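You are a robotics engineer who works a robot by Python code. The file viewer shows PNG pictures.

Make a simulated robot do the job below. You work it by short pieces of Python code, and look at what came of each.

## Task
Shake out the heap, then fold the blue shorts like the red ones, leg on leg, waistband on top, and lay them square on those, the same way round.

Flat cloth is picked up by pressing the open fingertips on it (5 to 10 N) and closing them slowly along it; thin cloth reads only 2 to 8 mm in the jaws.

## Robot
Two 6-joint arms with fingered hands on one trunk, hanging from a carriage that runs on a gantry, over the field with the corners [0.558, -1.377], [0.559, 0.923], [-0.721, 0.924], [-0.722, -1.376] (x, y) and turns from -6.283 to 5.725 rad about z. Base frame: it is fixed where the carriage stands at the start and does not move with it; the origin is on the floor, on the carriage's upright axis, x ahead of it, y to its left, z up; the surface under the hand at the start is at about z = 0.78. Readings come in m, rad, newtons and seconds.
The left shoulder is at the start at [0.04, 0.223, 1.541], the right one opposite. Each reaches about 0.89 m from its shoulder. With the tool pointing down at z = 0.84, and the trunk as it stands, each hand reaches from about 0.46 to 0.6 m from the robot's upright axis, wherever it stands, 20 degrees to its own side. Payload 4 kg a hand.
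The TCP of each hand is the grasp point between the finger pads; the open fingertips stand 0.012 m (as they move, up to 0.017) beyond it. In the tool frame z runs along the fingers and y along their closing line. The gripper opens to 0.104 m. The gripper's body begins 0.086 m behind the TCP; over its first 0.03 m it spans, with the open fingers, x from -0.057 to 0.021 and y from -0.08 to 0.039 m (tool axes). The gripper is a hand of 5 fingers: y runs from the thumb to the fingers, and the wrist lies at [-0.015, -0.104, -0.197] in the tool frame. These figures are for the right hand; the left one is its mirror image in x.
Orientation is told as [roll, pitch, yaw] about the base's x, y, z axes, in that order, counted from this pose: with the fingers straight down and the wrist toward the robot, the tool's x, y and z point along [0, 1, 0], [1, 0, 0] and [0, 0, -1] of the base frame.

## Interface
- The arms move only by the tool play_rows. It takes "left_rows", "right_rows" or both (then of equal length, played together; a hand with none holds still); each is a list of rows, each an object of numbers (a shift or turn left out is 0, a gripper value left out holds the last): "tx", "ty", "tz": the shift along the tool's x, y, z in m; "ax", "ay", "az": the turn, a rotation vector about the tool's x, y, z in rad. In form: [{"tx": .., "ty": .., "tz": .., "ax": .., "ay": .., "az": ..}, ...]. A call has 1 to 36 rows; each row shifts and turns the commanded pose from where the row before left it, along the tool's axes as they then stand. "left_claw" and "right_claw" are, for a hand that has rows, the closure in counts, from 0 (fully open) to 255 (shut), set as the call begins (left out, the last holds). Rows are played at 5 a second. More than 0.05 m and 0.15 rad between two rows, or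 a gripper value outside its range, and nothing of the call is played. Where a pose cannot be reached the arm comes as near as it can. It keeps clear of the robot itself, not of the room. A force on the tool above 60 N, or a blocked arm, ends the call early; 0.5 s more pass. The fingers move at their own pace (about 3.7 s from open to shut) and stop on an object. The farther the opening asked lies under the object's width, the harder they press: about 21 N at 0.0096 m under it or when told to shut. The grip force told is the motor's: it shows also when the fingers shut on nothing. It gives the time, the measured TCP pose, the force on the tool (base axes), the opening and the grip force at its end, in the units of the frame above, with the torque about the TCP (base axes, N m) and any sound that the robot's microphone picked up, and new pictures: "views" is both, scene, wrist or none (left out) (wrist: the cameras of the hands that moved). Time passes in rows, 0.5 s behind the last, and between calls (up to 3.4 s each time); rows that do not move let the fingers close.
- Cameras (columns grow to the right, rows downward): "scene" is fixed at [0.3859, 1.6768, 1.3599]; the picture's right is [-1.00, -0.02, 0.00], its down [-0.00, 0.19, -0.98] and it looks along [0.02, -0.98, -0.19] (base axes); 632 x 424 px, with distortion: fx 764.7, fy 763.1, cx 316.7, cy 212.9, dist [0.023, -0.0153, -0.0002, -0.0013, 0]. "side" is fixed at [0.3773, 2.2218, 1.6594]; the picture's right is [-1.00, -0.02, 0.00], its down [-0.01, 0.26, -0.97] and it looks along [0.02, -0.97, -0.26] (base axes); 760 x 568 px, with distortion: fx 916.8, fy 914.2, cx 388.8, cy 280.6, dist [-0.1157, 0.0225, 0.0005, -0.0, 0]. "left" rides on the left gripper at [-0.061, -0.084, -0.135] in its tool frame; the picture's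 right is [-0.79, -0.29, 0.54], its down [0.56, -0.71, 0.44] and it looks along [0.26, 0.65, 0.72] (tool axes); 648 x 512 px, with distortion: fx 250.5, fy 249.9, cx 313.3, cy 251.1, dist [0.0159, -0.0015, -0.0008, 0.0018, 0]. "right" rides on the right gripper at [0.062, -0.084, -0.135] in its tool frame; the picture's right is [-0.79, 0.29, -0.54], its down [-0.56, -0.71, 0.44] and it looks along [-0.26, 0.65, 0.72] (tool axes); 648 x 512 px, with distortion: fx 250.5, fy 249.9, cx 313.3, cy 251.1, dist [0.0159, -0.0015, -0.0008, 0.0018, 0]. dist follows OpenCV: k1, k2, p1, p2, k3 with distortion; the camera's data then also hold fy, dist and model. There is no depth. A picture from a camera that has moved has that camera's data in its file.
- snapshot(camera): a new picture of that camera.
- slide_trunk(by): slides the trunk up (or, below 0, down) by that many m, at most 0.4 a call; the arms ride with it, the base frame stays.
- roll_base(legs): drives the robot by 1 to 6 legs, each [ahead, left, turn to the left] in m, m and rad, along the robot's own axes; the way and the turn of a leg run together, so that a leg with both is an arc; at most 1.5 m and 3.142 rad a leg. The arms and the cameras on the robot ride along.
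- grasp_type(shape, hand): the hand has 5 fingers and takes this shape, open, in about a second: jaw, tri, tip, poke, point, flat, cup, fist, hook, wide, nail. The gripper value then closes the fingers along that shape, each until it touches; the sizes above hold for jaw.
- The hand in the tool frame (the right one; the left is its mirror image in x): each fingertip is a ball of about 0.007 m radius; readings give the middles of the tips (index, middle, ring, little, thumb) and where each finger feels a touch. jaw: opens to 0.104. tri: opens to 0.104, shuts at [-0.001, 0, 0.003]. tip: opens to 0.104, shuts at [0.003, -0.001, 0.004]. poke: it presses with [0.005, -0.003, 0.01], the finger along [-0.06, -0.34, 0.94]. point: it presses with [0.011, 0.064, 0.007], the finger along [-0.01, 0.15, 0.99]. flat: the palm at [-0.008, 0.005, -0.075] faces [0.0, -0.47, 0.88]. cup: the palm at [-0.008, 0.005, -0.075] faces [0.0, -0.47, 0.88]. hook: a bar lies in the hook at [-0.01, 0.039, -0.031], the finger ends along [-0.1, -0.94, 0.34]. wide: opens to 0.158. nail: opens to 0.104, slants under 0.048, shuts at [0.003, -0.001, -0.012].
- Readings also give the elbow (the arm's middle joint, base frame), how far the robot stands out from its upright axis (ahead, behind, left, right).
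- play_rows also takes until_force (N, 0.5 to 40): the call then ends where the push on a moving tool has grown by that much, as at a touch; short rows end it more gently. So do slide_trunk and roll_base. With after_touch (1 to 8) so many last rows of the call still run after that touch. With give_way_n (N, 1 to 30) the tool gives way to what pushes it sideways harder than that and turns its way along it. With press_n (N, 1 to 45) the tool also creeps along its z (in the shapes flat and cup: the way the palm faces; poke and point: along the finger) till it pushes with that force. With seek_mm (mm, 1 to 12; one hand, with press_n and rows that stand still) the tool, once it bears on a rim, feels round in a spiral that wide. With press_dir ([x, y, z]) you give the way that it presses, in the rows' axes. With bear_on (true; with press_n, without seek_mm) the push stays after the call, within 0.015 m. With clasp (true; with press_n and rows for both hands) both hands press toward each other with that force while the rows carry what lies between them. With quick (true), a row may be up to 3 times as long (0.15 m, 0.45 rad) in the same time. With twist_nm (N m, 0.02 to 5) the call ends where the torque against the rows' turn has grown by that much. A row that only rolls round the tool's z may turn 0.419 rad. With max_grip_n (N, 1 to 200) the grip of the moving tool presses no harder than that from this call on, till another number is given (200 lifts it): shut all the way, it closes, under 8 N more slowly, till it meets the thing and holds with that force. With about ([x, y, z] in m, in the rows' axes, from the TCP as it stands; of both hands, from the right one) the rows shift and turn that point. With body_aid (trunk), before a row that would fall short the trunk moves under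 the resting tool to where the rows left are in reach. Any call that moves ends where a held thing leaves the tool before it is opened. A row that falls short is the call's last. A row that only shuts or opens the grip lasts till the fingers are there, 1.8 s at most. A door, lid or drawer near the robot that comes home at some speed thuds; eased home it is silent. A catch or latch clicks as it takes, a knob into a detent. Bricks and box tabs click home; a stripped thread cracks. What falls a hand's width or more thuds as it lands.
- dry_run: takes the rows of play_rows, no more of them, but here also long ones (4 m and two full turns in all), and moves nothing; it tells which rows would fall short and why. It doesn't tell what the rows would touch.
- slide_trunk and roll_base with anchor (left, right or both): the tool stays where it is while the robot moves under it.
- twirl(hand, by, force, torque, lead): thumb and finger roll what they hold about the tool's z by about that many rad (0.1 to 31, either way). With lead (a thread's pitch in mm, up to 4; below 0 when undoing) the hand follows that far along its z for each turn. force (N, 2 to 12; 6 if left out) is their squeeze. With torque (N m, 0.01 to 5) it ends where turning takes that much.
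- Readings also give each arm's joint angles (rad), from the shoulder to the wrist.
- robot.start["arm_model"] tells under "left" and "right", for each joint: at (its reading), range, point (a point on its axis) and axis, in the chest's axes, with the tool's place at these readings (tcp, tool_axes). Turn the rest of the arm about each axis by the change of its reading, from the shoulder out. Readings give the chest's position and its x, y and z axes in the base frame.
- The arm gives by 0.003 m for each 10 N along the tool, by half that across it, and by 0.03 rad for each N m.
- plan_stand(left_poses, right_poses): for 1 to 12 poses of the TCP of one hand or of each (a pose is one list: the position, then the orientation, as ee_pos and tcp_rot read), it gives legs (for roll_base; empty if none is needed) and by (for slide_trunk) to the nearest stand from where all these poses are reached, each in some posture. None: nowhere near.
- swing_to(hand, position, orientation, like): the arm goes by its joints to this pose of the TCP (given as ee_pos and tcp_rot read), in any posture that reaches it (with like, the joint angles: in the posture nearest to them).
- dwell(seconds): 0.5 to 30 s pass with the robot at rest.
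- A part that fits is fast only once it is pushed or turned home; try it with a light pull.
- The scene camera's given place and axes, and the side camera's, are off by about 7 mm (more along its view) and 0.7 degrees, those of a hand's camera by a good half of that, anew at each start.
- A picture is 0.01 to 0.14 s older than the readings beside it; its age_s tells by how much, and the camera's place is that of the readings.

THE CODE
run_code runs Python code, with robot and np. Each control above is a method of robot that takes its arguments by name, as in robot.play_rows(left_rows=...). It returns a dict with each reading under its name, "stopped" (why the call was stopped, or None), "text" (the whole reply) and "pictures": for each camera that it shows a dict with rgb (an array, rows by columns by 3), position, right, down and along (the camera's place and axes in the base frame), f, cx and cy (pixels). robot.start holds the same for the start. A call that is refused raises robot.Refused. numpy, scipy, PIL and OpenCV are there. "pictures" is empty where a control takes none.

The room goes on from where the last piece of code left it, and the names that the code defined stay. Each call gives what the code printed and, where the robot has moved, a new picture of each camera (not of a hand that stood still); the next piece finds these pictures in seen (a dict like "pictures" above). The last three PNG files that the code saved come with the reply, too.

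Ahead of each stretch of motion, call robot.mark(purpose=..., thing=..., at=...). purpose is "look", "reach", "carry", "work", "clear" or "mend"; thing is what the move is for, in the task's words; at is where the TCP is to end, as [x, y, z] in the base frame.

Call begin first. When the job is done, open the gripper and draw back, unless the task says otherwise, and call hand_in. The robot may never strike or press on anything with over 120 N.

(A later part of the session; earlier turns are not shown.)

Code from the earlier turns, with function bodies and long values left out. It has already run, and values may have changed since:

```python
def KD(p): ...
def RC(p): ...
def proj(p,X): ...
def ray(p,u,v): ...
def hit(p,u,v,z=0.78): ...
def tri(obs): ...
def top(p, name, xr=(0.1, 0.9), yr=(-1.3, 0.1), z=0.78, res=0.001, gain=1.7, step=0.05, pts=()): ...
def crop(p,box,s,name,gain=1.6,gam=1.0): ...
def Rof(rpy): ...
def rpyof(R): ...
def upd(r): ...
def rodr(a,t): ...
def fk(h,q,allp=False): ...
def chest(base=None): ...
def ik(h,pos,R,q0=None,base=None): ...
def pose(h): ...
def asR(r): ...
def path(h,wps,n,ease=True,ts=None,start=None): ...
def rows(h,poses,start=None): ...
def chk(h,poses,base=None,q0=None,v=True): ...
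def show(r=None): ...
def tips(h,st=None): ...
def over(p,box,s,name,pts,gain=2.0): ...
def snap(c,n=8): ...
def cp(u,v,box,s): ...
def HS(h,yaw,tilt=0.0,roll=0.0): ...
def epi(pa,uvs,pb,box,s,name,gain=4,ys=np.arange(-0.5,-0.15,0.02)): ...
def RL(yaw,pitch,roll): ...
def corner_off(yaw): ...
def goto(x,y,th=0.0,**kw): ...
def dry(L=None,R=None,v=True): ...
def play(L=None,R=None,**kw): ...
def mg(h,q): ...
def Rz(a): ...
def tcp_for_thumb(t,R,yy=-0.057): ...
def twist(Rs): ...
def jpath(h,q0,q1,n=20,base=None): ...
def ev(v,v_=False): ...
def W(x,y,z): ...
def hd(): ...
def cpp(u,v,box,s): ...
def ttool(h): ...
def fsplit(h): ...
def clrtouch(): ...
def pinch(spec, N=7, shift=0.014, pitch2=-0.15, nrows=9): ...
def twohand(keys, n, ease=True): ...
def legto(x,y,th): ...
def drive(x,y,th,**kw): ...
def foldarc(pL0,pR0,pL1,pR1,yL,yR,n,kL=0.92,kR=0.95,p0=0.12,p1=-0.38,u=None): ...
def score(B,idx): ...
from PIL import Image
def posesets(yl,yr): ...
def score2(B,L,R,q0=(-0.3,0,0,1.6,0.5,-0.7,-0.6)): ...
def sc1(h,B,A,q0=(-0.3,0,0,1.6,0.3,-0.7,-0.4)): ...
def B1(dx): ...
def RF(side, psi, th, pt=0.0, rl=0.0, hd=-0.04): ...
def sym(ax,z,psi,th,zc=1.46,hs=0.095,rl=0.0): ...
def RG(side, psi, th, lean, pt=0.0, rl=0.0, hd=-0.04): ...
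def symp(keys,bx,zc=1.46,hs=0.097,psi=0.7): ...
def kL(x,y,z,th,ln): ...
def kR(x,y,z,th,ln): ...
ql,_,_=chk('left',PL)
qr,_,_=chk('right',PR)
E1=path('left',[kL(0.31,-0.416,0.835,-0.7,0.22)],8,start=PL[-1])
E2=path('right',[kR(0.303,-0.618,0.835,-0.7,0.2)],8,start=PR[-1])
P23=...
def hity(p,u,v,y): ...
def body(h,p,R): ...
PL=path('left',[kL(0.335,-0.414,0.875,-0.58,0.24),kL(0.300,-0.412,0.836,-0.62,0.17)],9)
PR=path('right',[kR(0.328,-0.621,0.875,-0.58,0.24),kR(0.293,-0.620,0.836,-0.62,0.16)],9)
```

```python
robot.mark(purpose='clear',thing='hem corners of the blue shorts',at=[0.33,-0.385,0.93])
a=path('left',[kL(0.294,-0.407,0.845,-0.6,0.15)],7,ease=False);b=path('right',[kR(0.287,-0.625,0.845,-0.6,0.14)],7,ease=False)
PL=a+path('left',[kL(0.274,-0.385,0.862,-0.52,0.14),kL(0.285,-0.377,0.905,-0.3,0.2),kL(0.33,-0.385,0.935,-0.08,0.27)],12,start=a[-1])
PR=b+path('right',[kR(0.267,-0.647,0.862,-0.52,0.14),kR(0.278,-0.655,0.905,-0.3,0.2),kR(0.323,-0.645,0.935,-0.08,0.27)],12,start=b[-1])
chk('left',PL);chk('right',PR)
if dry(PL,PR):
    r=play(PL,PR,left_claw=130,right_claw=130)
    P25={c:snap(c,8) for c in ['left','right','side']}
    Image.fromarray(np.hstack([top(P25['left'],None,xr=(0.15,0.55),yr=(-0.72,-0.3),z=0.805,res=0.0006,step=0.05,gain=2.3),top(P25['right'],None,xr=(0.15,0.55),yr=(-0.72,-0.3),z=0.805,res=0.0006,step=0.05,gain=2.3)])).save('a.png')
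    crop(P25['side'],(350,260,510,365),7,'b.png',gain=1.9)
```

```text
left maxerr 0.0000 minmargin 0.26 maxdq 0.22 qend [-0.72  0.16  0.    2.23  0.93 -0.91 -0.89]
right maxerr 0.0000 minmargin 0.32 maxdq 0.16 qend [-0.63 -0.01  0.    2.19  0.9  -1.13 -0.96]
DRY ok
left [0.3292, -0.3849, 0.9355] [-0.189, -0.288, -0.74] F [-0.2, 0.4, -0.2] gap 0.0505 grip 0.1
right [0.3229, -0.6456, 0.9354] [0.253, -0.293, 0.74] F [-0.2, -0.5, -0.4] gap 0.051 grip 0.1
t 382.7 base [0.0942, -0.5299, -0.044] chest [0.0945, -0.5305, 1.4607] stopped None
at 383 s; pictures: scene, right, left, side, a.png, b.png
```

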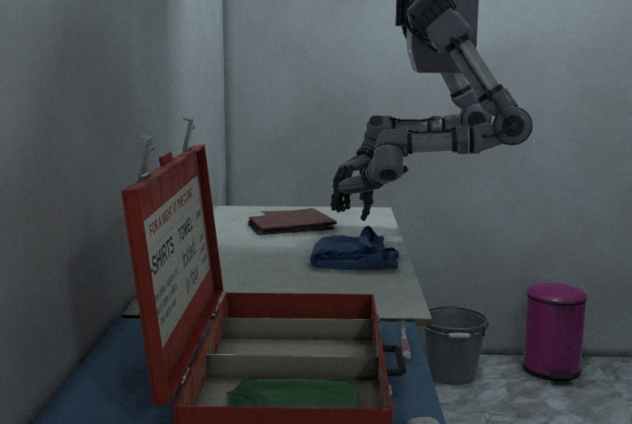

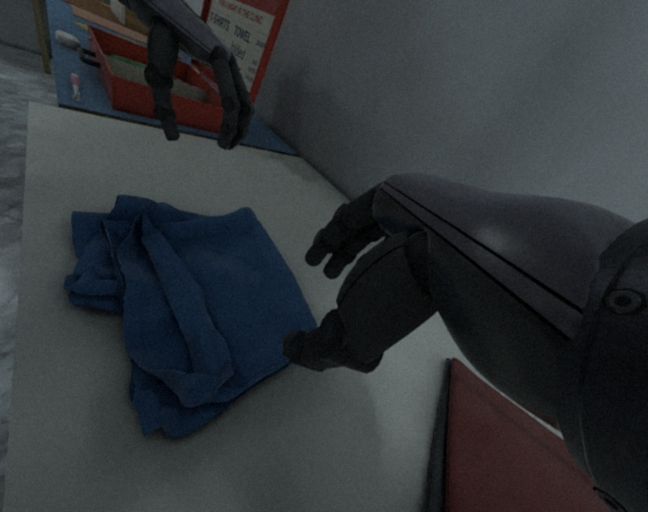

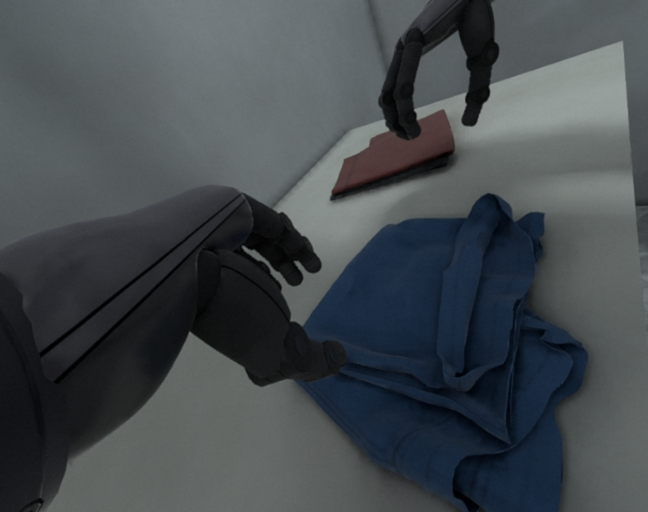

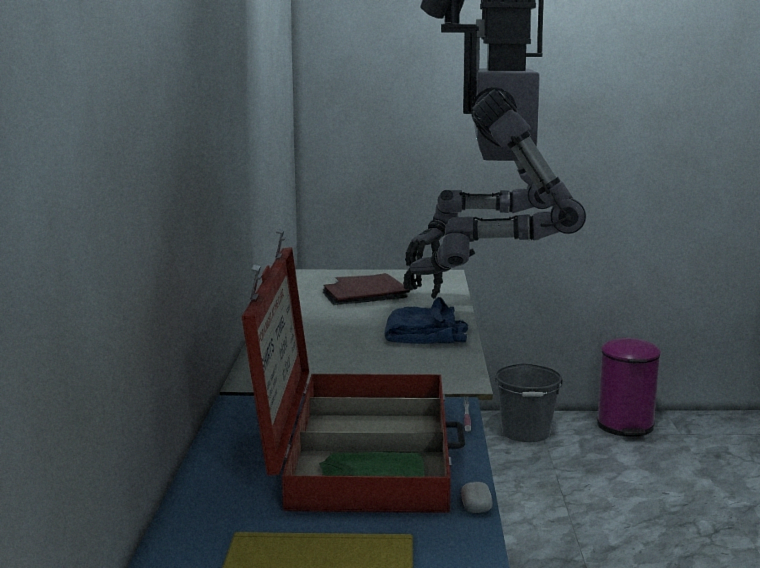

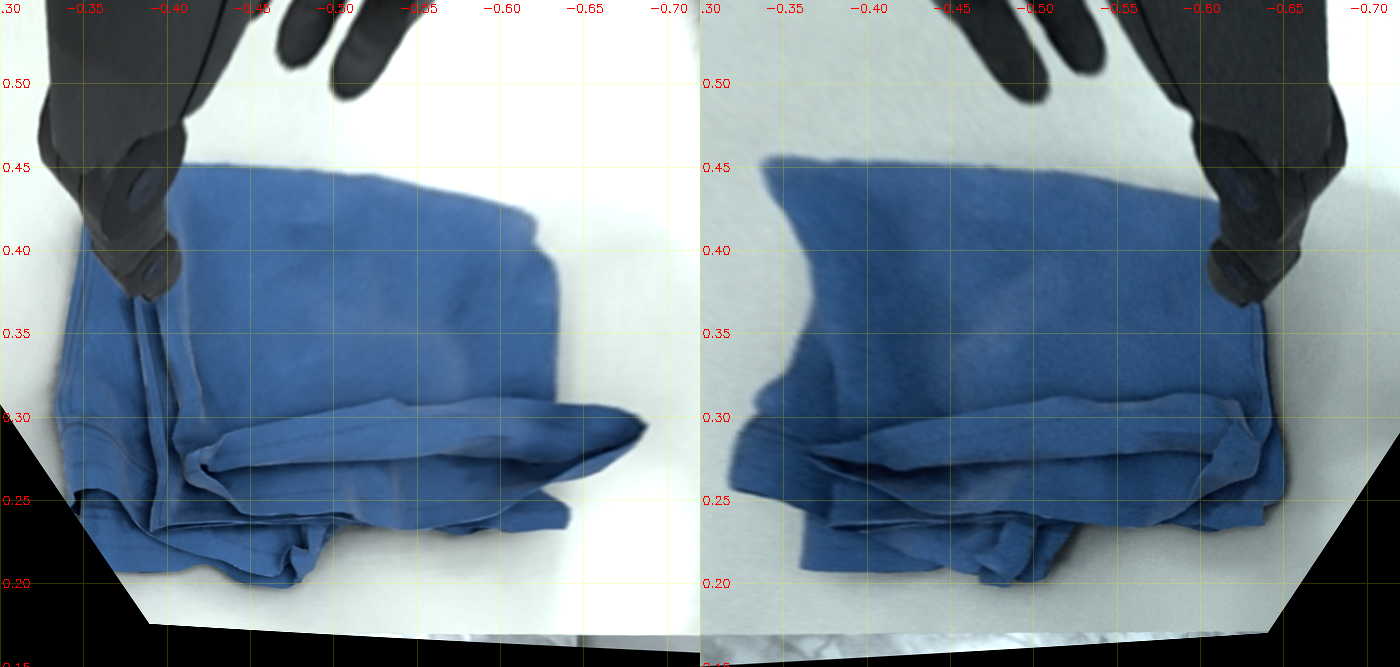

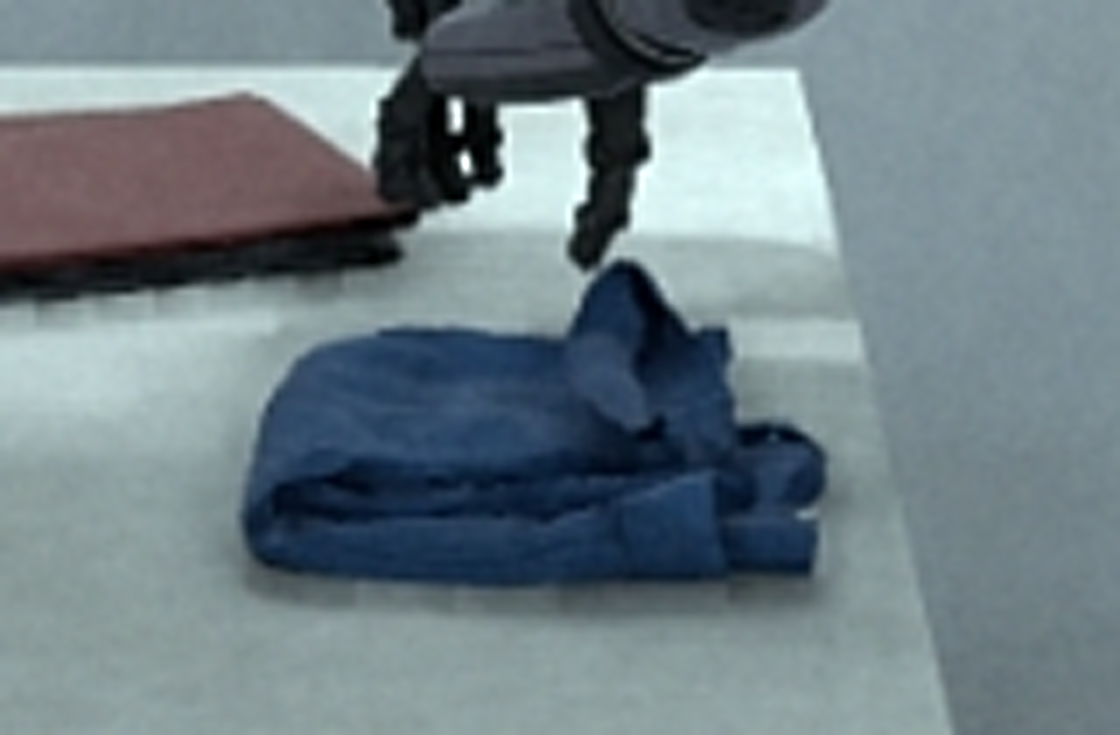

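```python
P25={c:snap(c,16) for c in ['left','right','side','scene']}
crop(P25['left'],(380,170,610,470),3.6,'a.png',gain=3.0,gam=0.9)
crop(P25['right'],(50,180,330,450),3.8,'b.png',gain=3.6,gam=0.9)
crop(P25['scene'],(300,215,410,280),10,'c.png',gain=2.4)
```

```text
at 383 s; pictures: a.png, b.png, c.png
```

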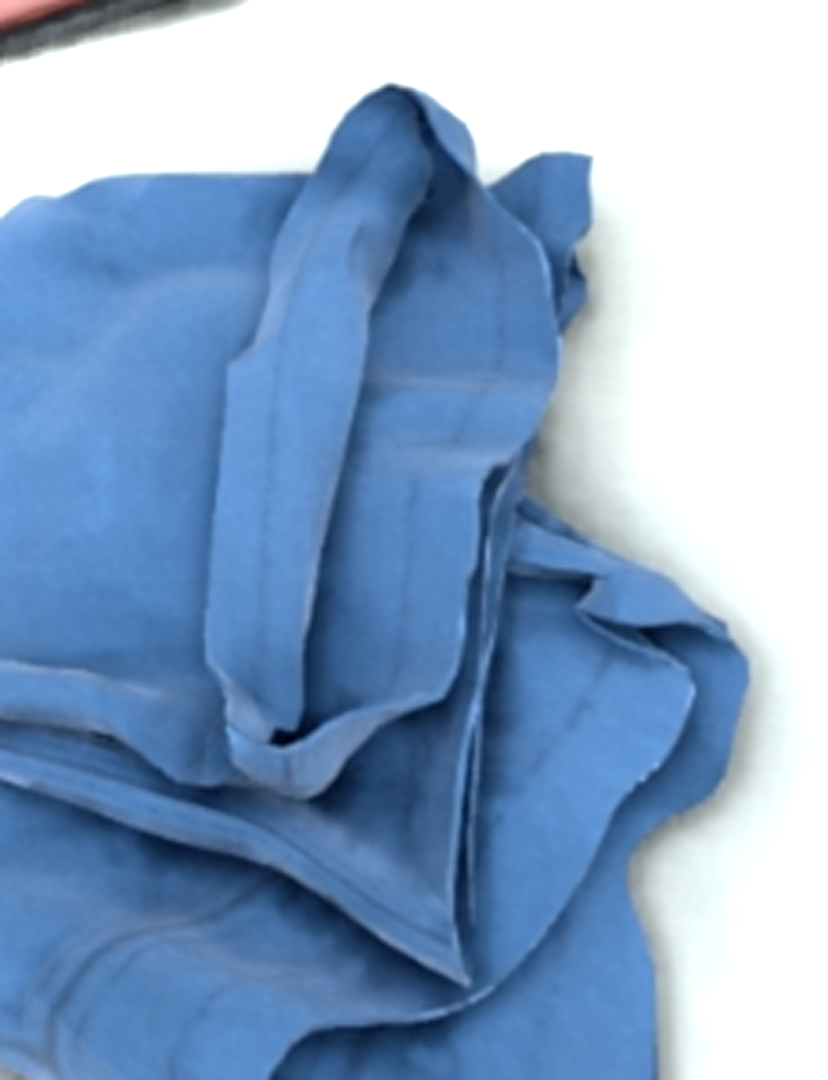

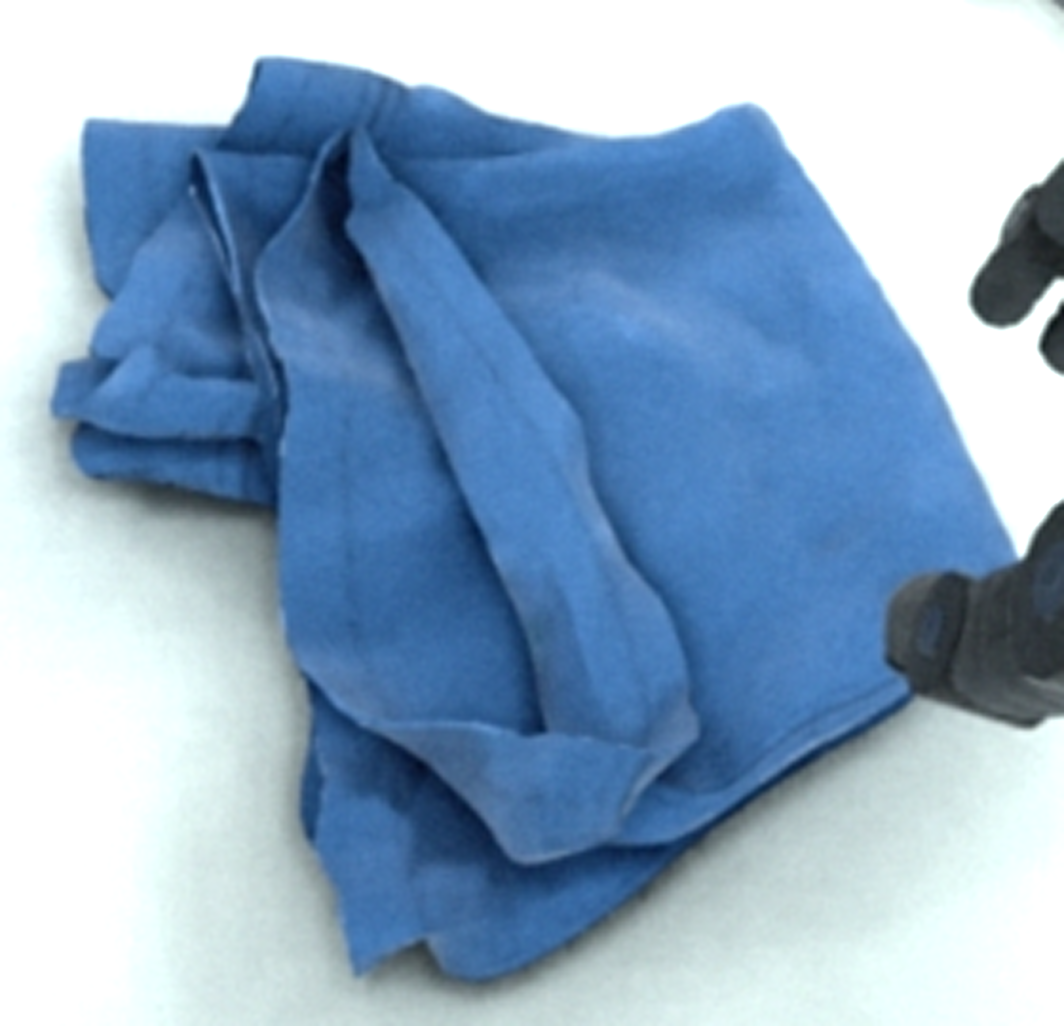

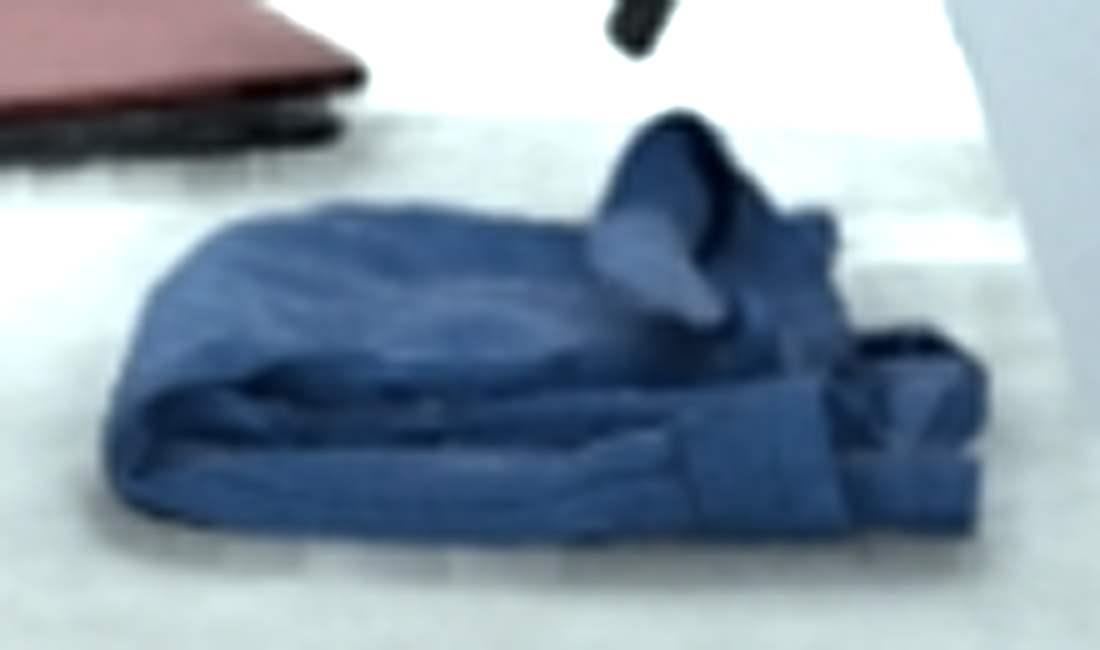

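```python
Lp=lambda u,v:(P25['left'],380+u/3.6,170+v/3.6)
Rp=lambda u,v:(P25['right'],50+u/3.8,180+v/3.8)
for nm,l,r_ in [('kink',(230,368),(577,417)),('outer top',(395,88),(655,755)),('inner end',(232,725),(357,127)),('low leg inner corner',(468,985),(195,153)),('low leg outer corner',(592,157),(357,973)),('ply2 start',(445,697),(257,270)),('ply2 outer',(548,255),(300,665)),('cuff fold inner',(298,728),(350,228)),('cuff fold outer',(432,165),(545,735))]:
    print(nm,tri([Lp(*l),Rp(*r_)]))
Sp=lambda u,v:(P25['scene'],300+u/10,215+v/10)
print('peak',hity(*Sp(680,112),-0.60),'top far edge',hity(*Sp(520,220),-0.625),'near fold top',hity(*Sp(190,375),-0.38))
```

```text
kink (array([ 0.307, -0.525,  0.815]), [array([-1.2, -0.5]), array([-1.2,  0.5])])
outer top (array([ 0.284, -0.636,  0.839]), [array([-2.9, -0.5]), array([-3.8,  2.1])])
inner end (array([ 0.272, -0.409,  0.837]), [array([-0.9, -0.4]), array([-0.6,  0.1])])
low leg inner corner (array([ 0.232, -0.388,  0.812]), [array([-2.7, -1.4]), array([-1.5,  0. ])])
low leg outer corner (array([ 0.234, -0.638,  0.805]), [array([-1.9, -0.1]), array([-2.7,  1.4])])
ply2 start (array([ 0.242, -0.443,  0.809]), [array([-0.9, -0.4]), array([-0.7,  0.1])])
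ply2 outer (array([ 0.236, -0.578,  0.817]), [array([1.7, 0.1]), array([ 1.9, -0.6])])
cuff fold inner (array([ 0.267, -0.425,  0.808]), [array([-1.8, -0.8]), array([-1.2,  0.2])])
cuff fold outer (array([ 0.271, -0.615,  0.822]), [array([-2.3, -0.4]), array([-2.9,  1.4])])
peak [ 0.282 -0.6    0.843] top far edge [ 0.33  -0.625  0.803] near fold top [ 0.427 -0.38   0.818]
at 383 s; pictures: none, as the robot has not moved
```

```python
TT={'left':np.array([[-0.010,0.052,0.004],[0.010,0.052,0.0045],[0.030,0.052,0.001],[0.054,0.048,-0.016],[0,-0.0535,0.003]])}
TT['right']=TT['left']*[-1,1,1]
def byidx(h,p,R): return (np.array(p)-R@TT[h][0],R)
Ra=RG(1,0.72,0.0,0,pt=0.17,rl=0.12);Rb=RG(-1,0.80,0,0.14,pt=0.0,rl=0.12)
KL=[byidx('left',(0.352,-0.447,0.865),Ra),byidx('left',(0.33,-0.447,0.821),Ra),byidx('left',(0.275,-0.441,0.819),Ra),byidx('left',(0.215,-0.432,0.819),Ra),byidx('left',(0.205,-0.432,0.86),Ra)]
KR=[byidx('right',(0.362,-0.592,0.865),Rb),byidx('right',(0.34,-0.592,0.818),Rb),byidx('right',(0.28,-0.596,0.817),Rb),byidx('right',(0.213,-0.604,0.816),Rb),byidx('right',(0.203,-0.604,0.86),Rb)]
for h,K in (('left',KL),('right',KR)):
    for p,R in K:
        q,e,m=ik(h,p,R);print(h,np.round(p,3),'mg %.2f'%mg(h,q),np.round(q,2),np.round(p+TT[h]@R.T,3)[[1,2,3,4]].tolist())
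```

```text
left [ 0.323 -0.404  0.876] mg -0.10 [-0.52 -0.29  0.    2.05  0.19 -1.29 -0.9 ] [[0.366, -0.433, 0.862], [0.38, -0.418, 0.863], [0.397, -0.399, 0.878], [0.285, -0.367, 0.883]]
left [ 0.301 -0.404  0.832] mg -0.06 [-0.55 -0.25  0.    1.93  0.24 -1.14 -0.92] [[0.344, -0.433, 0.818], [0.358, -0.418, 0.819], [0.375, -0.399, 0.834], [0.263, -0.367, 0.839]]
left [ 0.246 -0.398  0.83 ] mg -0.06 [-0.7  -0.25  0.    1.98  0.28 -1.07 -0.98] [[0.289, -0.427, 0.816], [0.303, -0.412, 0.817], [0.32, -0.393, 0.832], [0.208, -0.361, 0.837]]
left [ 0.186 -0.389  0.83 ] mg -0.04 [-0.85 -0.23  0.    2.02  0.35 -0.97 -1.05] [[0.229, -0.418, 0.816], [0.243, -0.403, 0.817], [0.26, -0.384, 0.832], [0.148, -0.352, 0.837]]
left [ 0.176 -0.389  0.871] mg -0.09 [-0.94 -0.28  0.    2.18  0.33 -1.06 -1.07] [[0.219, -0.418, 0.857], [0.233, -0.403, 0.858], [0.25, -0.384, 0.873], [0.138, -0.352, 0.878]]
right [ 0.331 -0.635  0.862] mg 0.01 [-0.5  -0.18  0.    1.96  0.59 -1.17 -1.01] [[0.376, -0.606, 0.86], [0.39, -0.621, 0.859], [0.404, -0.644, 0.87], [0.292, -0.671, 0.853]]
right [ 0.309 -0.635  0.815] mg 0.05 [-0.51 -0.14  0.    1.81  0.67 -1.04 -1.1 ] [[0.354, -0.606, 0.813], [0.368, -0.621, 0.812], [0.382, -0.644, 0.823], [0.27, -0.671, 0.806]]
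right [ 0.249 -0.639  0.814] mg 0.07 [-0.66 -0.12  0.    1.87  0.74 -0.98 -1.18] [[0.294, -0.61, 0.812], [0.308, -0.625, 0.811], [0.322, -0.648, 0.822], [0.21, -0.675, 0.805]]
right [ 0.182 -0.647  0.813] mg 0.12 [-0.81 -0.07  0.    1.91  0.85 -0.9  -1.28] [[0.227, -0.618, 0.811], [0.241, -0.633, 0.81], [0.255, -0.656, 0.821], [0.143, -0.683, 0.804]]
right [ 0.172 -0.647  0.857] mg 0.09 [-0.91 -0.1   0.    2.08  0.8  -0.96 -1.23] [[0.217, -0.618, 0.855], [0.231, -0.633, 0.854], [0.245, -0.656, 0.865], [0.133, -0.683, 0.848]]
at 383 s; pictures: none, as the robot has not moved
```

```python
Ra=RG(1,0.45,0.0,0,pt=0.2,rl=0.22);Rb=RG(-1,0.5,0,0.0,pt=0.1,rl=0.30)
KL=[byidx('left',(0.352,-0.45,0.868),Ra),byidx('left',(0.33,-0.45,0.824),Ra),byidx('left',(0.275,-0.445,0.822),Ra),byidx('left',(0.215,-0.436,0.822),Ra),byidx('left',(0.205,-0.432,0.865),Ra)]
KR=[byidx('right',(0.362,-0.588,0.868),Rb),byidx('right',(0.34,-0.588,0.821),Rb),byidx('right',(0.28,-0.592,0.82),Rb),byidx('right',(0.213,-0.60,0.819),Rb),byidx('right',(0.203,-0.60,0.865),Rb)]
for zc in (1.54,1.58):
  B=[0.0942,-0.53,-0.044,zc]
  print('zc',zc)
  for h,K in (('left',KL),('right',KR)):
    out=[]
    for p,R in K:
        q,e,m=ik(h,p,R,base=B);out.append((round(mg(h,q),2),round(e,3),round(q[3],2),round(q[5],2)))
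    print(h,np.array(out).tolist(),np.round(p+TT[h]@R.T,3).tolist())
  for h,s,y,x in (('left',1,-0.395,0.435),('right',-1,-0.59,0.41)):
    for psi,rl in ((0.35,0.22),(0.45,0.25),(0.55,0.3)):
        q,e,m=ik(h,np.array([x,y,0.795]),RG(s,psi,0,0,pt=0.05,rl=rl),base=B);print('  pinch',h,psi,rl,round(mg(h,q),2),round(e,3),np.round(q,2))
  for ax,z,th,ln in [(0.33,0.9,-0.1,0.15),(0.4,1.0,-0.1,0.25),(0.48,1.09,-0.1,0.25),(0.48,1.04,-0.1,0.25),(0.37,0.95,-0.35,0.15),(0.25,0.845,-0.6,0.0),(0.25,0.845,-0.6,0.1)]:
        q,e,m=ik('left',np.array([ax,0.098,z]),RG(1,0.45,th,ln,pt=0.0,rl=0.25,hd=0),q0=(-0.3,0,0,1.6,0.8,-0.7,-0.9),base=[0,0,0,zc]);print('  lay',ax,z,th,ln,round(mg('left',q),2),round(e,3),np.round(q,2))
```

```text
zc 1.54
left [[-0.04, 0.0, 1.77, -1.01], [-0.01, 0.0, 1.62, -0.86], [-0.01, 0.0, 1.67, -0.8], [0.01, 0.0, 1.7, -0.73], [-0.01, 0.0, 1.89, -0.81]] [[0.205, -0.432, 0.865], [0.214, -0.415, 0.86], [0.224, -0.397, 0.859], [0.237, -0.373, 0.871], [0.121, -0.371, 0.884]]
right [[-0.07, 0.0, 1.7, -0.98], [-0.02, 0.0, 1.53, -0.83], [-0.01, 0.0, 1.6, -0.79], [0.02, 0.0, 1.64, -0.72], [-0.02, 0.0, 1.84, -0.81]] [[0.203, -0.6, 0.865], [0.211, -0.617, 0.859], [0.221, -0.635, 0.856], [0.231, -0.661, 0.865], [0.115, -0.658, 0.873]]
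  pinch left 0.35 0.22 0.11 0.0 [-0.13 -0.08  0.    1.2   0.54 -0.63 -0.68]
  pinch left 0.45 0.25 0.14 0.0 [-0.1  -0.05  0.    1.17  0.64 -0.72 -0.8 ]
  pinch left 0.55 0.3 0.18 0.0 [-0.04 -0.01  0.    1.12  0.74 -0.81 -0.91]
  pinch right 0.35 0.22 -0.1 0.0 [-0.15 -0.29  0.    1.14  0.29 -0.53 -0.61]
  pinch right 0.45 0.25 -0.07 0.0 [-0.12 -0.26  0.    1.13  0.4  -0.62 -0.75]
  pinch right 0.55 0.3 -0.03 0.0 [-0.08 -0.22  0.    1.1   0.51 -0.72 -0.86]
  lay 0.33 0.9 -0.1 0.15 0.08 0.0 [-0.31 -0.11  0.    1.66  0.71 -0.86 -0.77]
  lay 0.4 1.0 -0.1 0.25 0.11 0.0 [-0.19 -0.08  0.    1.84  0.7  -1.1  -0.52]
  lay 0.48 1.09 -0.1 0.25 0.09 0.0 [ 0.04 -0.1   0.    1.88  0.61 -1.3  -0.34]
  lay 0.48 1.04 -0.1 0.25 0.11 0.0 [ 0.03 -0.08  0.    1.74  0.66 -1.18 -0.43]
  lay 0.37 0.95 -0.35 0.15 0.09 0.0 [-0.34 -0.1   0.    1.78  0.84 -0.77 -0.94]
  lay 0.25 0.845 -0.6 0.0 0.2 0.0 [-0.5   0.01  0.    1.39  2.03 -0.51 -2.31]
  lay 0.25 0.845 -0.6 0.1 0.24 0.0 [-0.46  0.05  0.    1.33  2.06 -0.62 -2.27]
zc 1.58
left [[-0.01, 0.0, 1.6, -0.9], [0.02, 0.0, 1.43, -0.75], [0.02, 0.0, 1.48, -0.7], [0.04, 0.0, 1.52, -0.63], [0.02, 0.0, 1.72, -0.72]] [[0.205, -0.432, 0.865], [0.214, -0.415, 0.86], [0.224, -0.397, 0.859], [0.237, -0.373, 0.871], [0.121, -0.371, 0.884]]
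right [[-0.03, 0.0, 1.53, -0.87], [0.01, 0.0, 1.33, -0.72], [0.02, 0.0, 1.4, -0.69], [0.05, 0.0, 1.44, -0.64], [0.02, 0.0, 1.67, -0.73]] [[0.203, -0.6, 0.865], [0.211, -0.617, 0.859], [0.221, -0.635, 0.856], [0.231, -0.661, 0.865], [0.115, -0.658, 0.873]]
  pinch left 0.35 0.22 0.13 0.0 [-0.02 -0.06  0.    0.93  0.7  -0.51 -0.85]
  pinch left 0.45 0.25 0.16 0.0 [ 0.03 -0.03  0.    0.89  0.8  -0.59 -0.98]
  pinch left 0.55 0.3 0.19 0.0 [ 0.1   0.    0.    0.79  0.91 -0.69 -1.12]
  pinch right 0.35 0.22 -0.06 0.0 [-0.03 -0.25  0.    0.86  0.44 -0.38 -0.73]
  pinch right 0.45 0.25 -0.03 0.0 [ 0.   -0.22  0.    0.85  0.57 -0.48 -0.88]
  pinch right 0.55 0.3 0.01 0.0 [ 0.06 -0.18  0.    0.79  0.69 -0.58 -1.02]
  lay 0.33 0.9 -0.1 0.15 0.1 0.0 [-0.26 -0.09  0.    1.48  0.81 -0.77 -0.87]
  lay 0.4 1.0 -0.1 0.25 0.13 0.0 [-0.17 -0.06  0.    1.7   0.76 -1.01 -0.61]
  lay 0.48 1.09 -0.1 0.25 0.11 0.0 [ 0.03 -0.08  0.    1.77  0.65 -1.2  -0.41]
  lay 0.48 1.04 -0.1 0.25 0.12 0.0 [ 0.04 -0.07  0.    1.61  0.71 -1.08 -0.51]
  lay 0.37 0.95 -0.35 0.15 0.11 0.0 [-0.29 -0.08  0.    1.62  0.96 -0.7  -1.07]
  lay 0.25 0.845 -0.6 0.0 0.22 0.0 [-0.36  0.03  0.    1.08  2.28 -0.62 -2.58]
  lay 0.25 0.845 -0.6 0.1 0.25 0.0 [-0.32  0.06  0.    1.    2.25 -0.73 -2.51]
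at 383 s; pictures: none, as the robot has not moved
```

```python
Ra=RG(1,0.68,0.0,0,pt=0.13,rl=0.22);Rb=RG(-1,0.70,0,0.0,pt=0.02,rl=0.26)
KL=[byidx('left',(0.348,-0.446,0.868),Ra),byidx('left',(0.326,-0.446,0.824),Ra),byidx('left',(0.275,-0.441,0.822),Ra),byidx('left',(0.212,-0.432,0.822),Ra),byidx('left',(0.205,-0.428,0.865),Ra)]
KR=[byidx('right',(0.358,-0.59,0.868),Rb),byidx('right',(0.336,-0.59,0.821),Rb),byidx('right',(0.28,-0.594,0.82),Rb),byidx('right',(0.21,-0.602,0.819),Rb),byidx('right',(0.203,-0.60,0.865),Rb)]
B=[0.0942,-0.53,-0.044,1.56]
for h,K in (('left',KL),('right',KR)):
    for p,R in K:
        q,e,m=ik(h,p,R,base=B);print(h,np.round(p,3),'mg %.2f'%mg(h,q),round(e,3),np.round(q,2),np.round(p+TT[h]@R.T,3)[[1,2,3,4]].tolist())
```

```text
left [ 0.318 -0.403  0.876] mg 0.06 0.0 [-0.43 -0.13  0.    1.68  0.45 -1.02 -0.88] [[0.361, -0.431, 0.863], [0.374, -0.416, 0.862], [0.391, -0.395, 0.874], [0.278, -0.367, 0.88]]
left [ 0.296 -0.403  0.832] mg 0.08 0.0 [-0.42 -0.11  0.    1.51  0.52 -0.89 -0.96] [[0.339, -0.431, 0.819], [0.352, -0.416, 0.818], [0.369, -0.395, 0.83], [0.256, -0.367, 0.836]]
left [ 0.245 -0.398  0.83 ] mg 0.09 0.0 [-0.53 -0.1   0.    1.56  0.56 -0.84 -1.02] [[0.288, -0.426, 0.817], [0.301, -0.411, 0.816], [0.318, -0.39, 0.828], [0.205, -0.362, 0.834]]
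left [ 0.182 -0.389  0.83 ] mg 0.11 0.0 [-0.67 -0.08  0.    1.6   0.64 -0.77 -1.1 ] [[0.225, -0.417, 0.817], [0.238, -0.402, 0.816], [0.255, -0.381, 0.828], [0.142, -0.353, 0.834]]
left [ 0.175 -0.385  0.873] mg 0.10 0.0 [-0.77 -0.09  0.    1.8   0.59 -0.85 -1.04] [[0.218, -0.413, 0.86], [0.231, -0.398, 0.859], [0.248, -0.377, 0.871], [0.135, -0.349, 0.877]]
right [ 0.324 -0.63   0.87 ] mg 0.01 0.0 [-0.4  -0.18  0.    1.6   0.54 -0.97 -0.97] [[0.37, -0.605, 0.862], [0.382, -0.621, 0.861], [0.396, -0.645, 0.871], [0.281, -0.663, 0.868]]
right [ 0.302 -0.63   0.823] mg 0.05 0.0 [-0.37 -0.14  0.    1.41  0.64 -0.83 -1.08] [[0.348, -0.605, 0.815], [0.36, -0.621, 0.814], [0.374, -0.645, 0.824], [0.259, -0.663, 0.821]]
right [ 0.246 -0.634  0.822] mg 0.06 0.0 [-0.49 -0.13  0.    1.48  0.7  -0.8  -1.15] [[0.292, -0.609, 0.814], [0.304, -0.625, 0.813], [0.318, -0.649, 0.823], [0.203, -0.667, 0.82]]
right [ 0.176 -0.642  0.821] mg 0.09 0.0 [-0.63 -0.1   0.    1.53  0.82 -0.74 -1.27] [[0.222, -0.617, 0.813], [0.234, -0.633, 0.812], [0.248, -0.657, 0.822], [0.133, -0.675, 0.819]]
right [ 0.169 -0.64   0.867] mg 0.06 0.0 [-0.75 -0.13  0.    1.74  0.72 -0.83 -1.18] [[0.215, -0.615, 0.859], [0.227, -0.631, 0.858], [0.241, -0.655, 0.868], [0.126, -0.673, 0.865]]
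at 383 s; pictures: none, as the robot has not moved
```

```python
robot.mark(purpose='mend',thing='turned-up hem of the blue shorts: stroke it flat',at=[0.182,-0.389,0.83])
r=upd(robot.slide_trunk(by=0.10,anchor='both'));show()
ts=[0,0.22,0.38,0.6,0.86,1.0]
PL=path('left',KL,24,ts=ts,ease=False);PR=path('right',KR,24,ts=ts,ease=False)
chk('left',PL);chk('right',PR)
if dry(PL,PR):
    r=play(PL,PR,left_claw=35,right_claw=35)
    P26={c:snap(c,8) for c in ['left','right','side']}
    Image.fromarray(np.hstack([crop(P26['left'],(220,0,648,512),1.8,None,gain=2.6),crop(P26['right'],(0,0,428,512),1.8,None,gain=2.6)])).save('a.png')
    crop(P26['side'],(350,260,510,365),7,'b.png',gain=1.9)
```

```text
left [0.3298, -0.3853, 0.9345] [-0.187, -0.29, -0.74] F [-0.3, 0.4, -0.4] gap 0.0505 grip 0.1
right [0.3235, -0.6451, 0.9346] [0.258, -0.298, 0.737] F [0.1, -0.5, 0.0] gap 0.051 grip 0.0
t 384.7 base [0.0942, -0.5299, -0.044] chest [0.0947, -0.5305, 1.5581] stopped None
left maxerr 0.0000 minmargin 0.28 maxdq 0.15 qend [-0.77 -0.09  0.    1.8   0.58 -0.86 -1.04]
right maxerr 0.0000 minmargin 0.23 maxdq 0.11 qend [-0.75 -0.13  0.    1.75  0.72 -0.83 -1.18]
DRY ok
left [0.1741, -0.3843, 0.8743] [-0.223, 0.127, -0.752] F [0.1, 0.0, -0.2] gap 0.0915 grip 0.2
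right [0.1687, -0.6412, 0.8683] [0.257, 0.019, 0.669] F [-0.2, -0.3, -0.3] gap 0.088 grip 0.0
t 390.0 base [0.0942, -0.53, -0.044] chest [0.0947, -0.5305, 1.558] stopped None
at 390 s; pictures: scene, right, left, side, a.png, b.png
```

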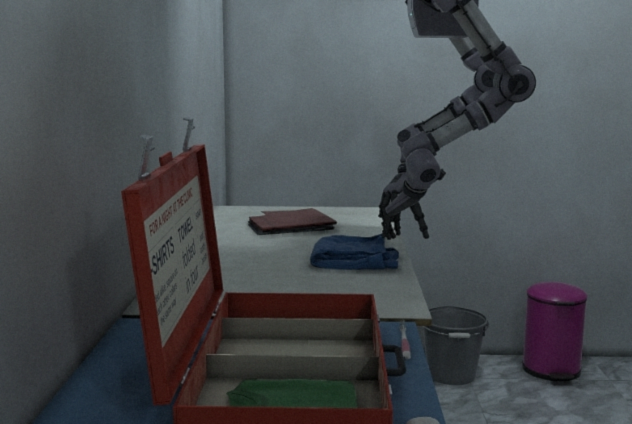

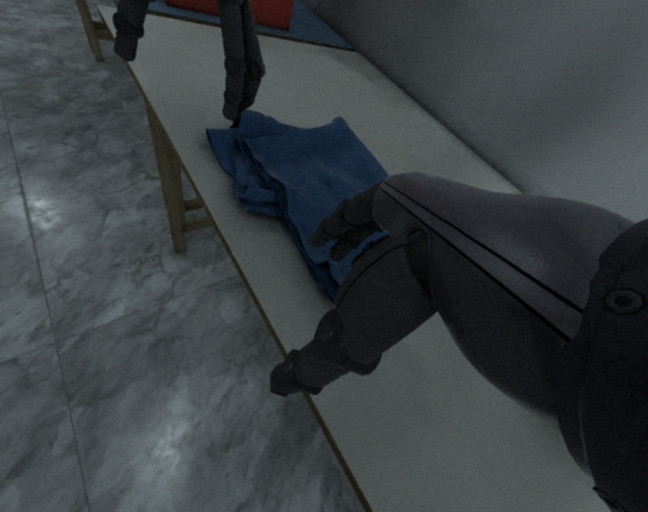

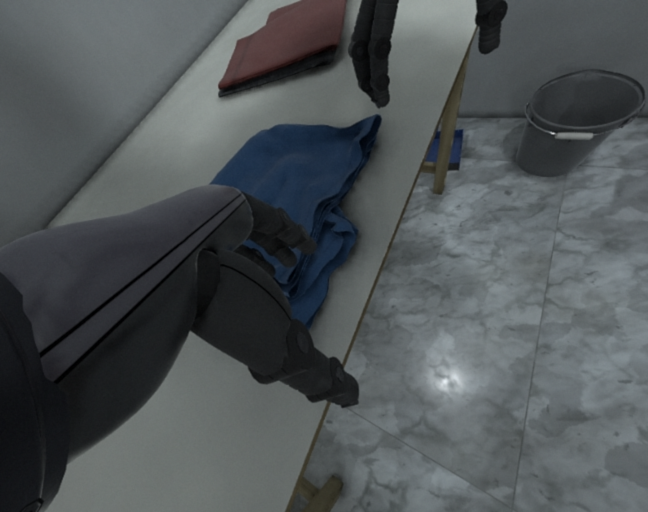

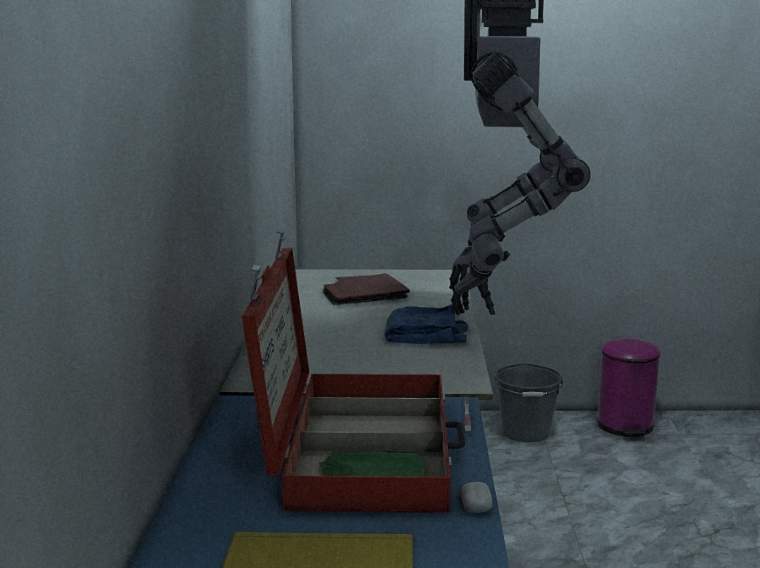

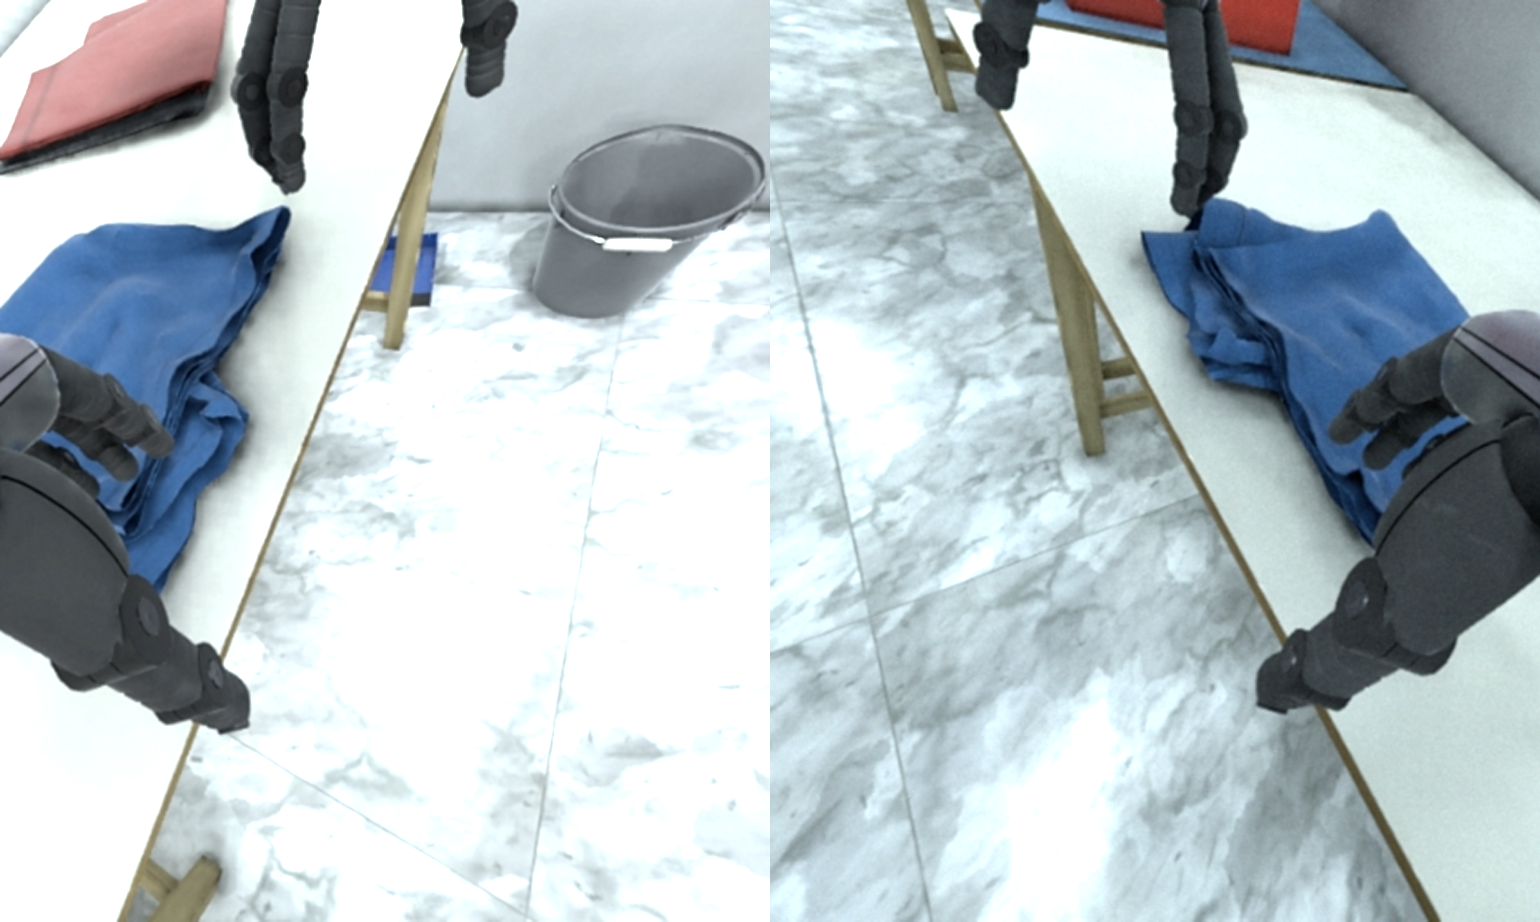

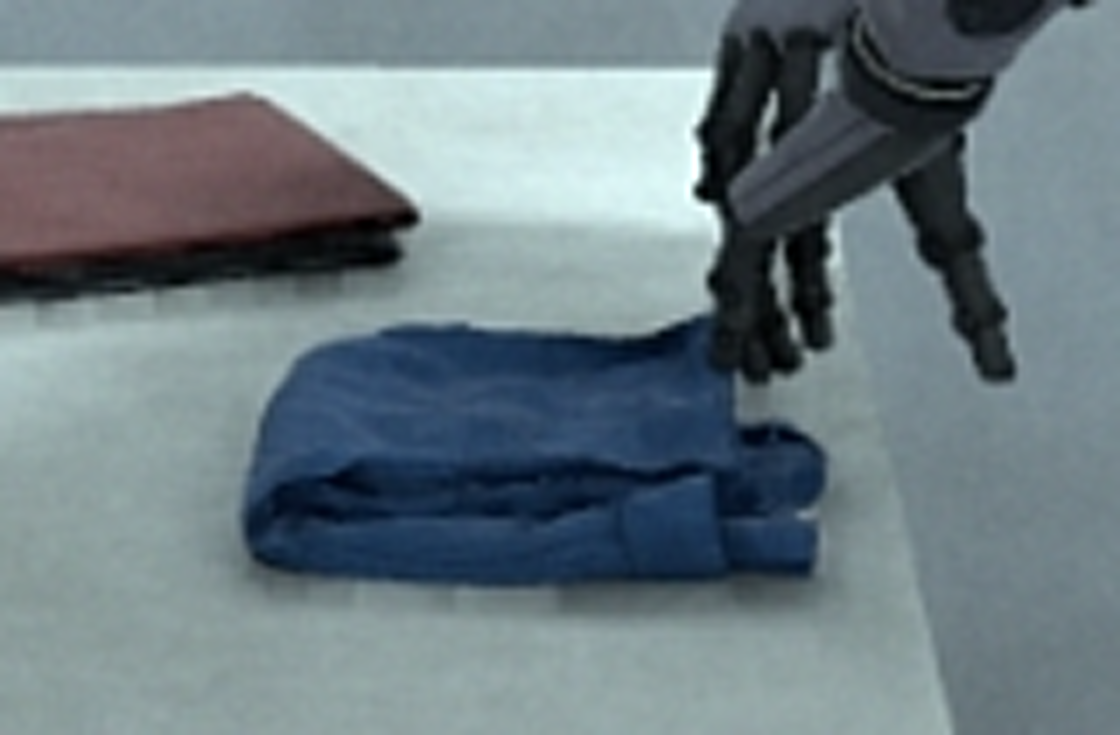

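```python
robot.mark(purpose='reach',thing='fold edge of the folded blue shorts',at=[0.44,-0.395,0.797])
r=drive(0.098,-0.458,-0.10)
HD=-0.10
RLp=RG(1,0.42,0,0,pt=0.04,rl=0.24,hd=HD);RRp=RG(-1,0.42,0,0,pt=0.04,rl=0.24,hd=HD)
PL=path('left',[((0.30,-0.37,0.895),RG(1,0.55,0,0.05,pt=0.05,rl=0.24,hd=HD)),((0.425,-0.392,0.87),RG(1,0.42,0,0.05,pt=0.04,rl=0.24,hd=HD))],11)
PR=path('right',[((0.285,-0.585,0.895),RG(-1,0.55,0,0.07,pt=0.03,rl=0.24,hd=HD)),((0.402,-0.592,0.87),RG(-1,0.42,0,0.05,pt=0.04,rl=0.24,hd=HD))],11)
chk('left',PL);chk('right',PR)
if dry(PL+[(np.array([0.44,-0.395,0.83]),RLp),(np.array([0.44,-0.395,0.795]),RLp)],PR+[(np.array([0.412,-0.59,0.83]),RRp),(np.array([0.412,-0.59,0.795]),RRp)]):
    r=play(PL,PR,left_claw=90,right_claw=90)
    P27={c:snap(c,12) for c in ['left','right','side']}
    tp=np.vstack([tips('left'),tips('right')]);print(np.round(tp,3))
    Image.fromarray(np.hstack([crop(P27['left'],(220,0,648,512),1.8,None,gain=2.6),crop(P27['right'],(0,0,428,512),1.8,None,gain=2.8)])).save('a.png')
    top(P27['left'],'b.png',xr=(0.28,0.52),yr=(-0.68,-0.3),z=0.80,res=0.0003,step=0.02,gain=2.4)
    top(P27['right'],'c.png',xr=(0.28,0.52),yr=(-0.68,-0.3),z=0.80,res=0.0003,step=0.02,gain=2.8)
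```

```text
left [0.1864, -0.3188, 0.8745] [-0.222, 0.131, -0.808] F [-0.2, 0.2, -0.1] gap 0.0915 grip 0.0
right [0.1667, -0.5751, 0.8681] [0.257, 0.017, 0.613] F [0.1, -0.5, -0.4] gap 0.088 grip 0.0
t 391.6 base [0.0987, -0.46, -0.102] chest [0.0989, -0.4603, 1.5581] stopped None
left maxerr 0.0000 minmargin 0.22 maxdq 0.07 qend [-0.25 -0.17  0.    1.49  0.48 -0.83 -0.67]
right maxerr 0.0000 minmargin 0.23 maxdq 0.06 qend [-0.26 -0.17  0.    1.49  0.48 -0.83 -0.67]
DRY ok
left [0.4248, -0.3916, 0.87] [-0.286, 0.021, -0.529] F [0.0, 0.0, -0.4] gap 0.0693 grip 0.1
right [0.401, -0.592, 0.8699] [0.284, 0.019, 0.332] F [0.0, -0.4, -0.3] gap 0.0675 grip 0.2
t 395.0 base [0.0987, -0.4598, -0.102] chest [0.0988, -0.4601, 1.5581] stopped None
[[ 0.454 -0.42   0.868]
 [ 0.463 -0.404  0.863]
 [ 0.474 -0.387  0.86 ]
 [ 0.486 -0.366  0.866]
 [ 0.388 -0.371  0.868]
 [ 0.436 -0.57   0.868]
 [ 0.443 -0.587  0.862]
 [ 0.449 -0.606  0.861]
 [ 0.456 -0.629  0.867]
 [ 0.362 -0.605  0.867]]
at 395 s; pictures: scene, right, left, side, a.png, b.png, c.png
```

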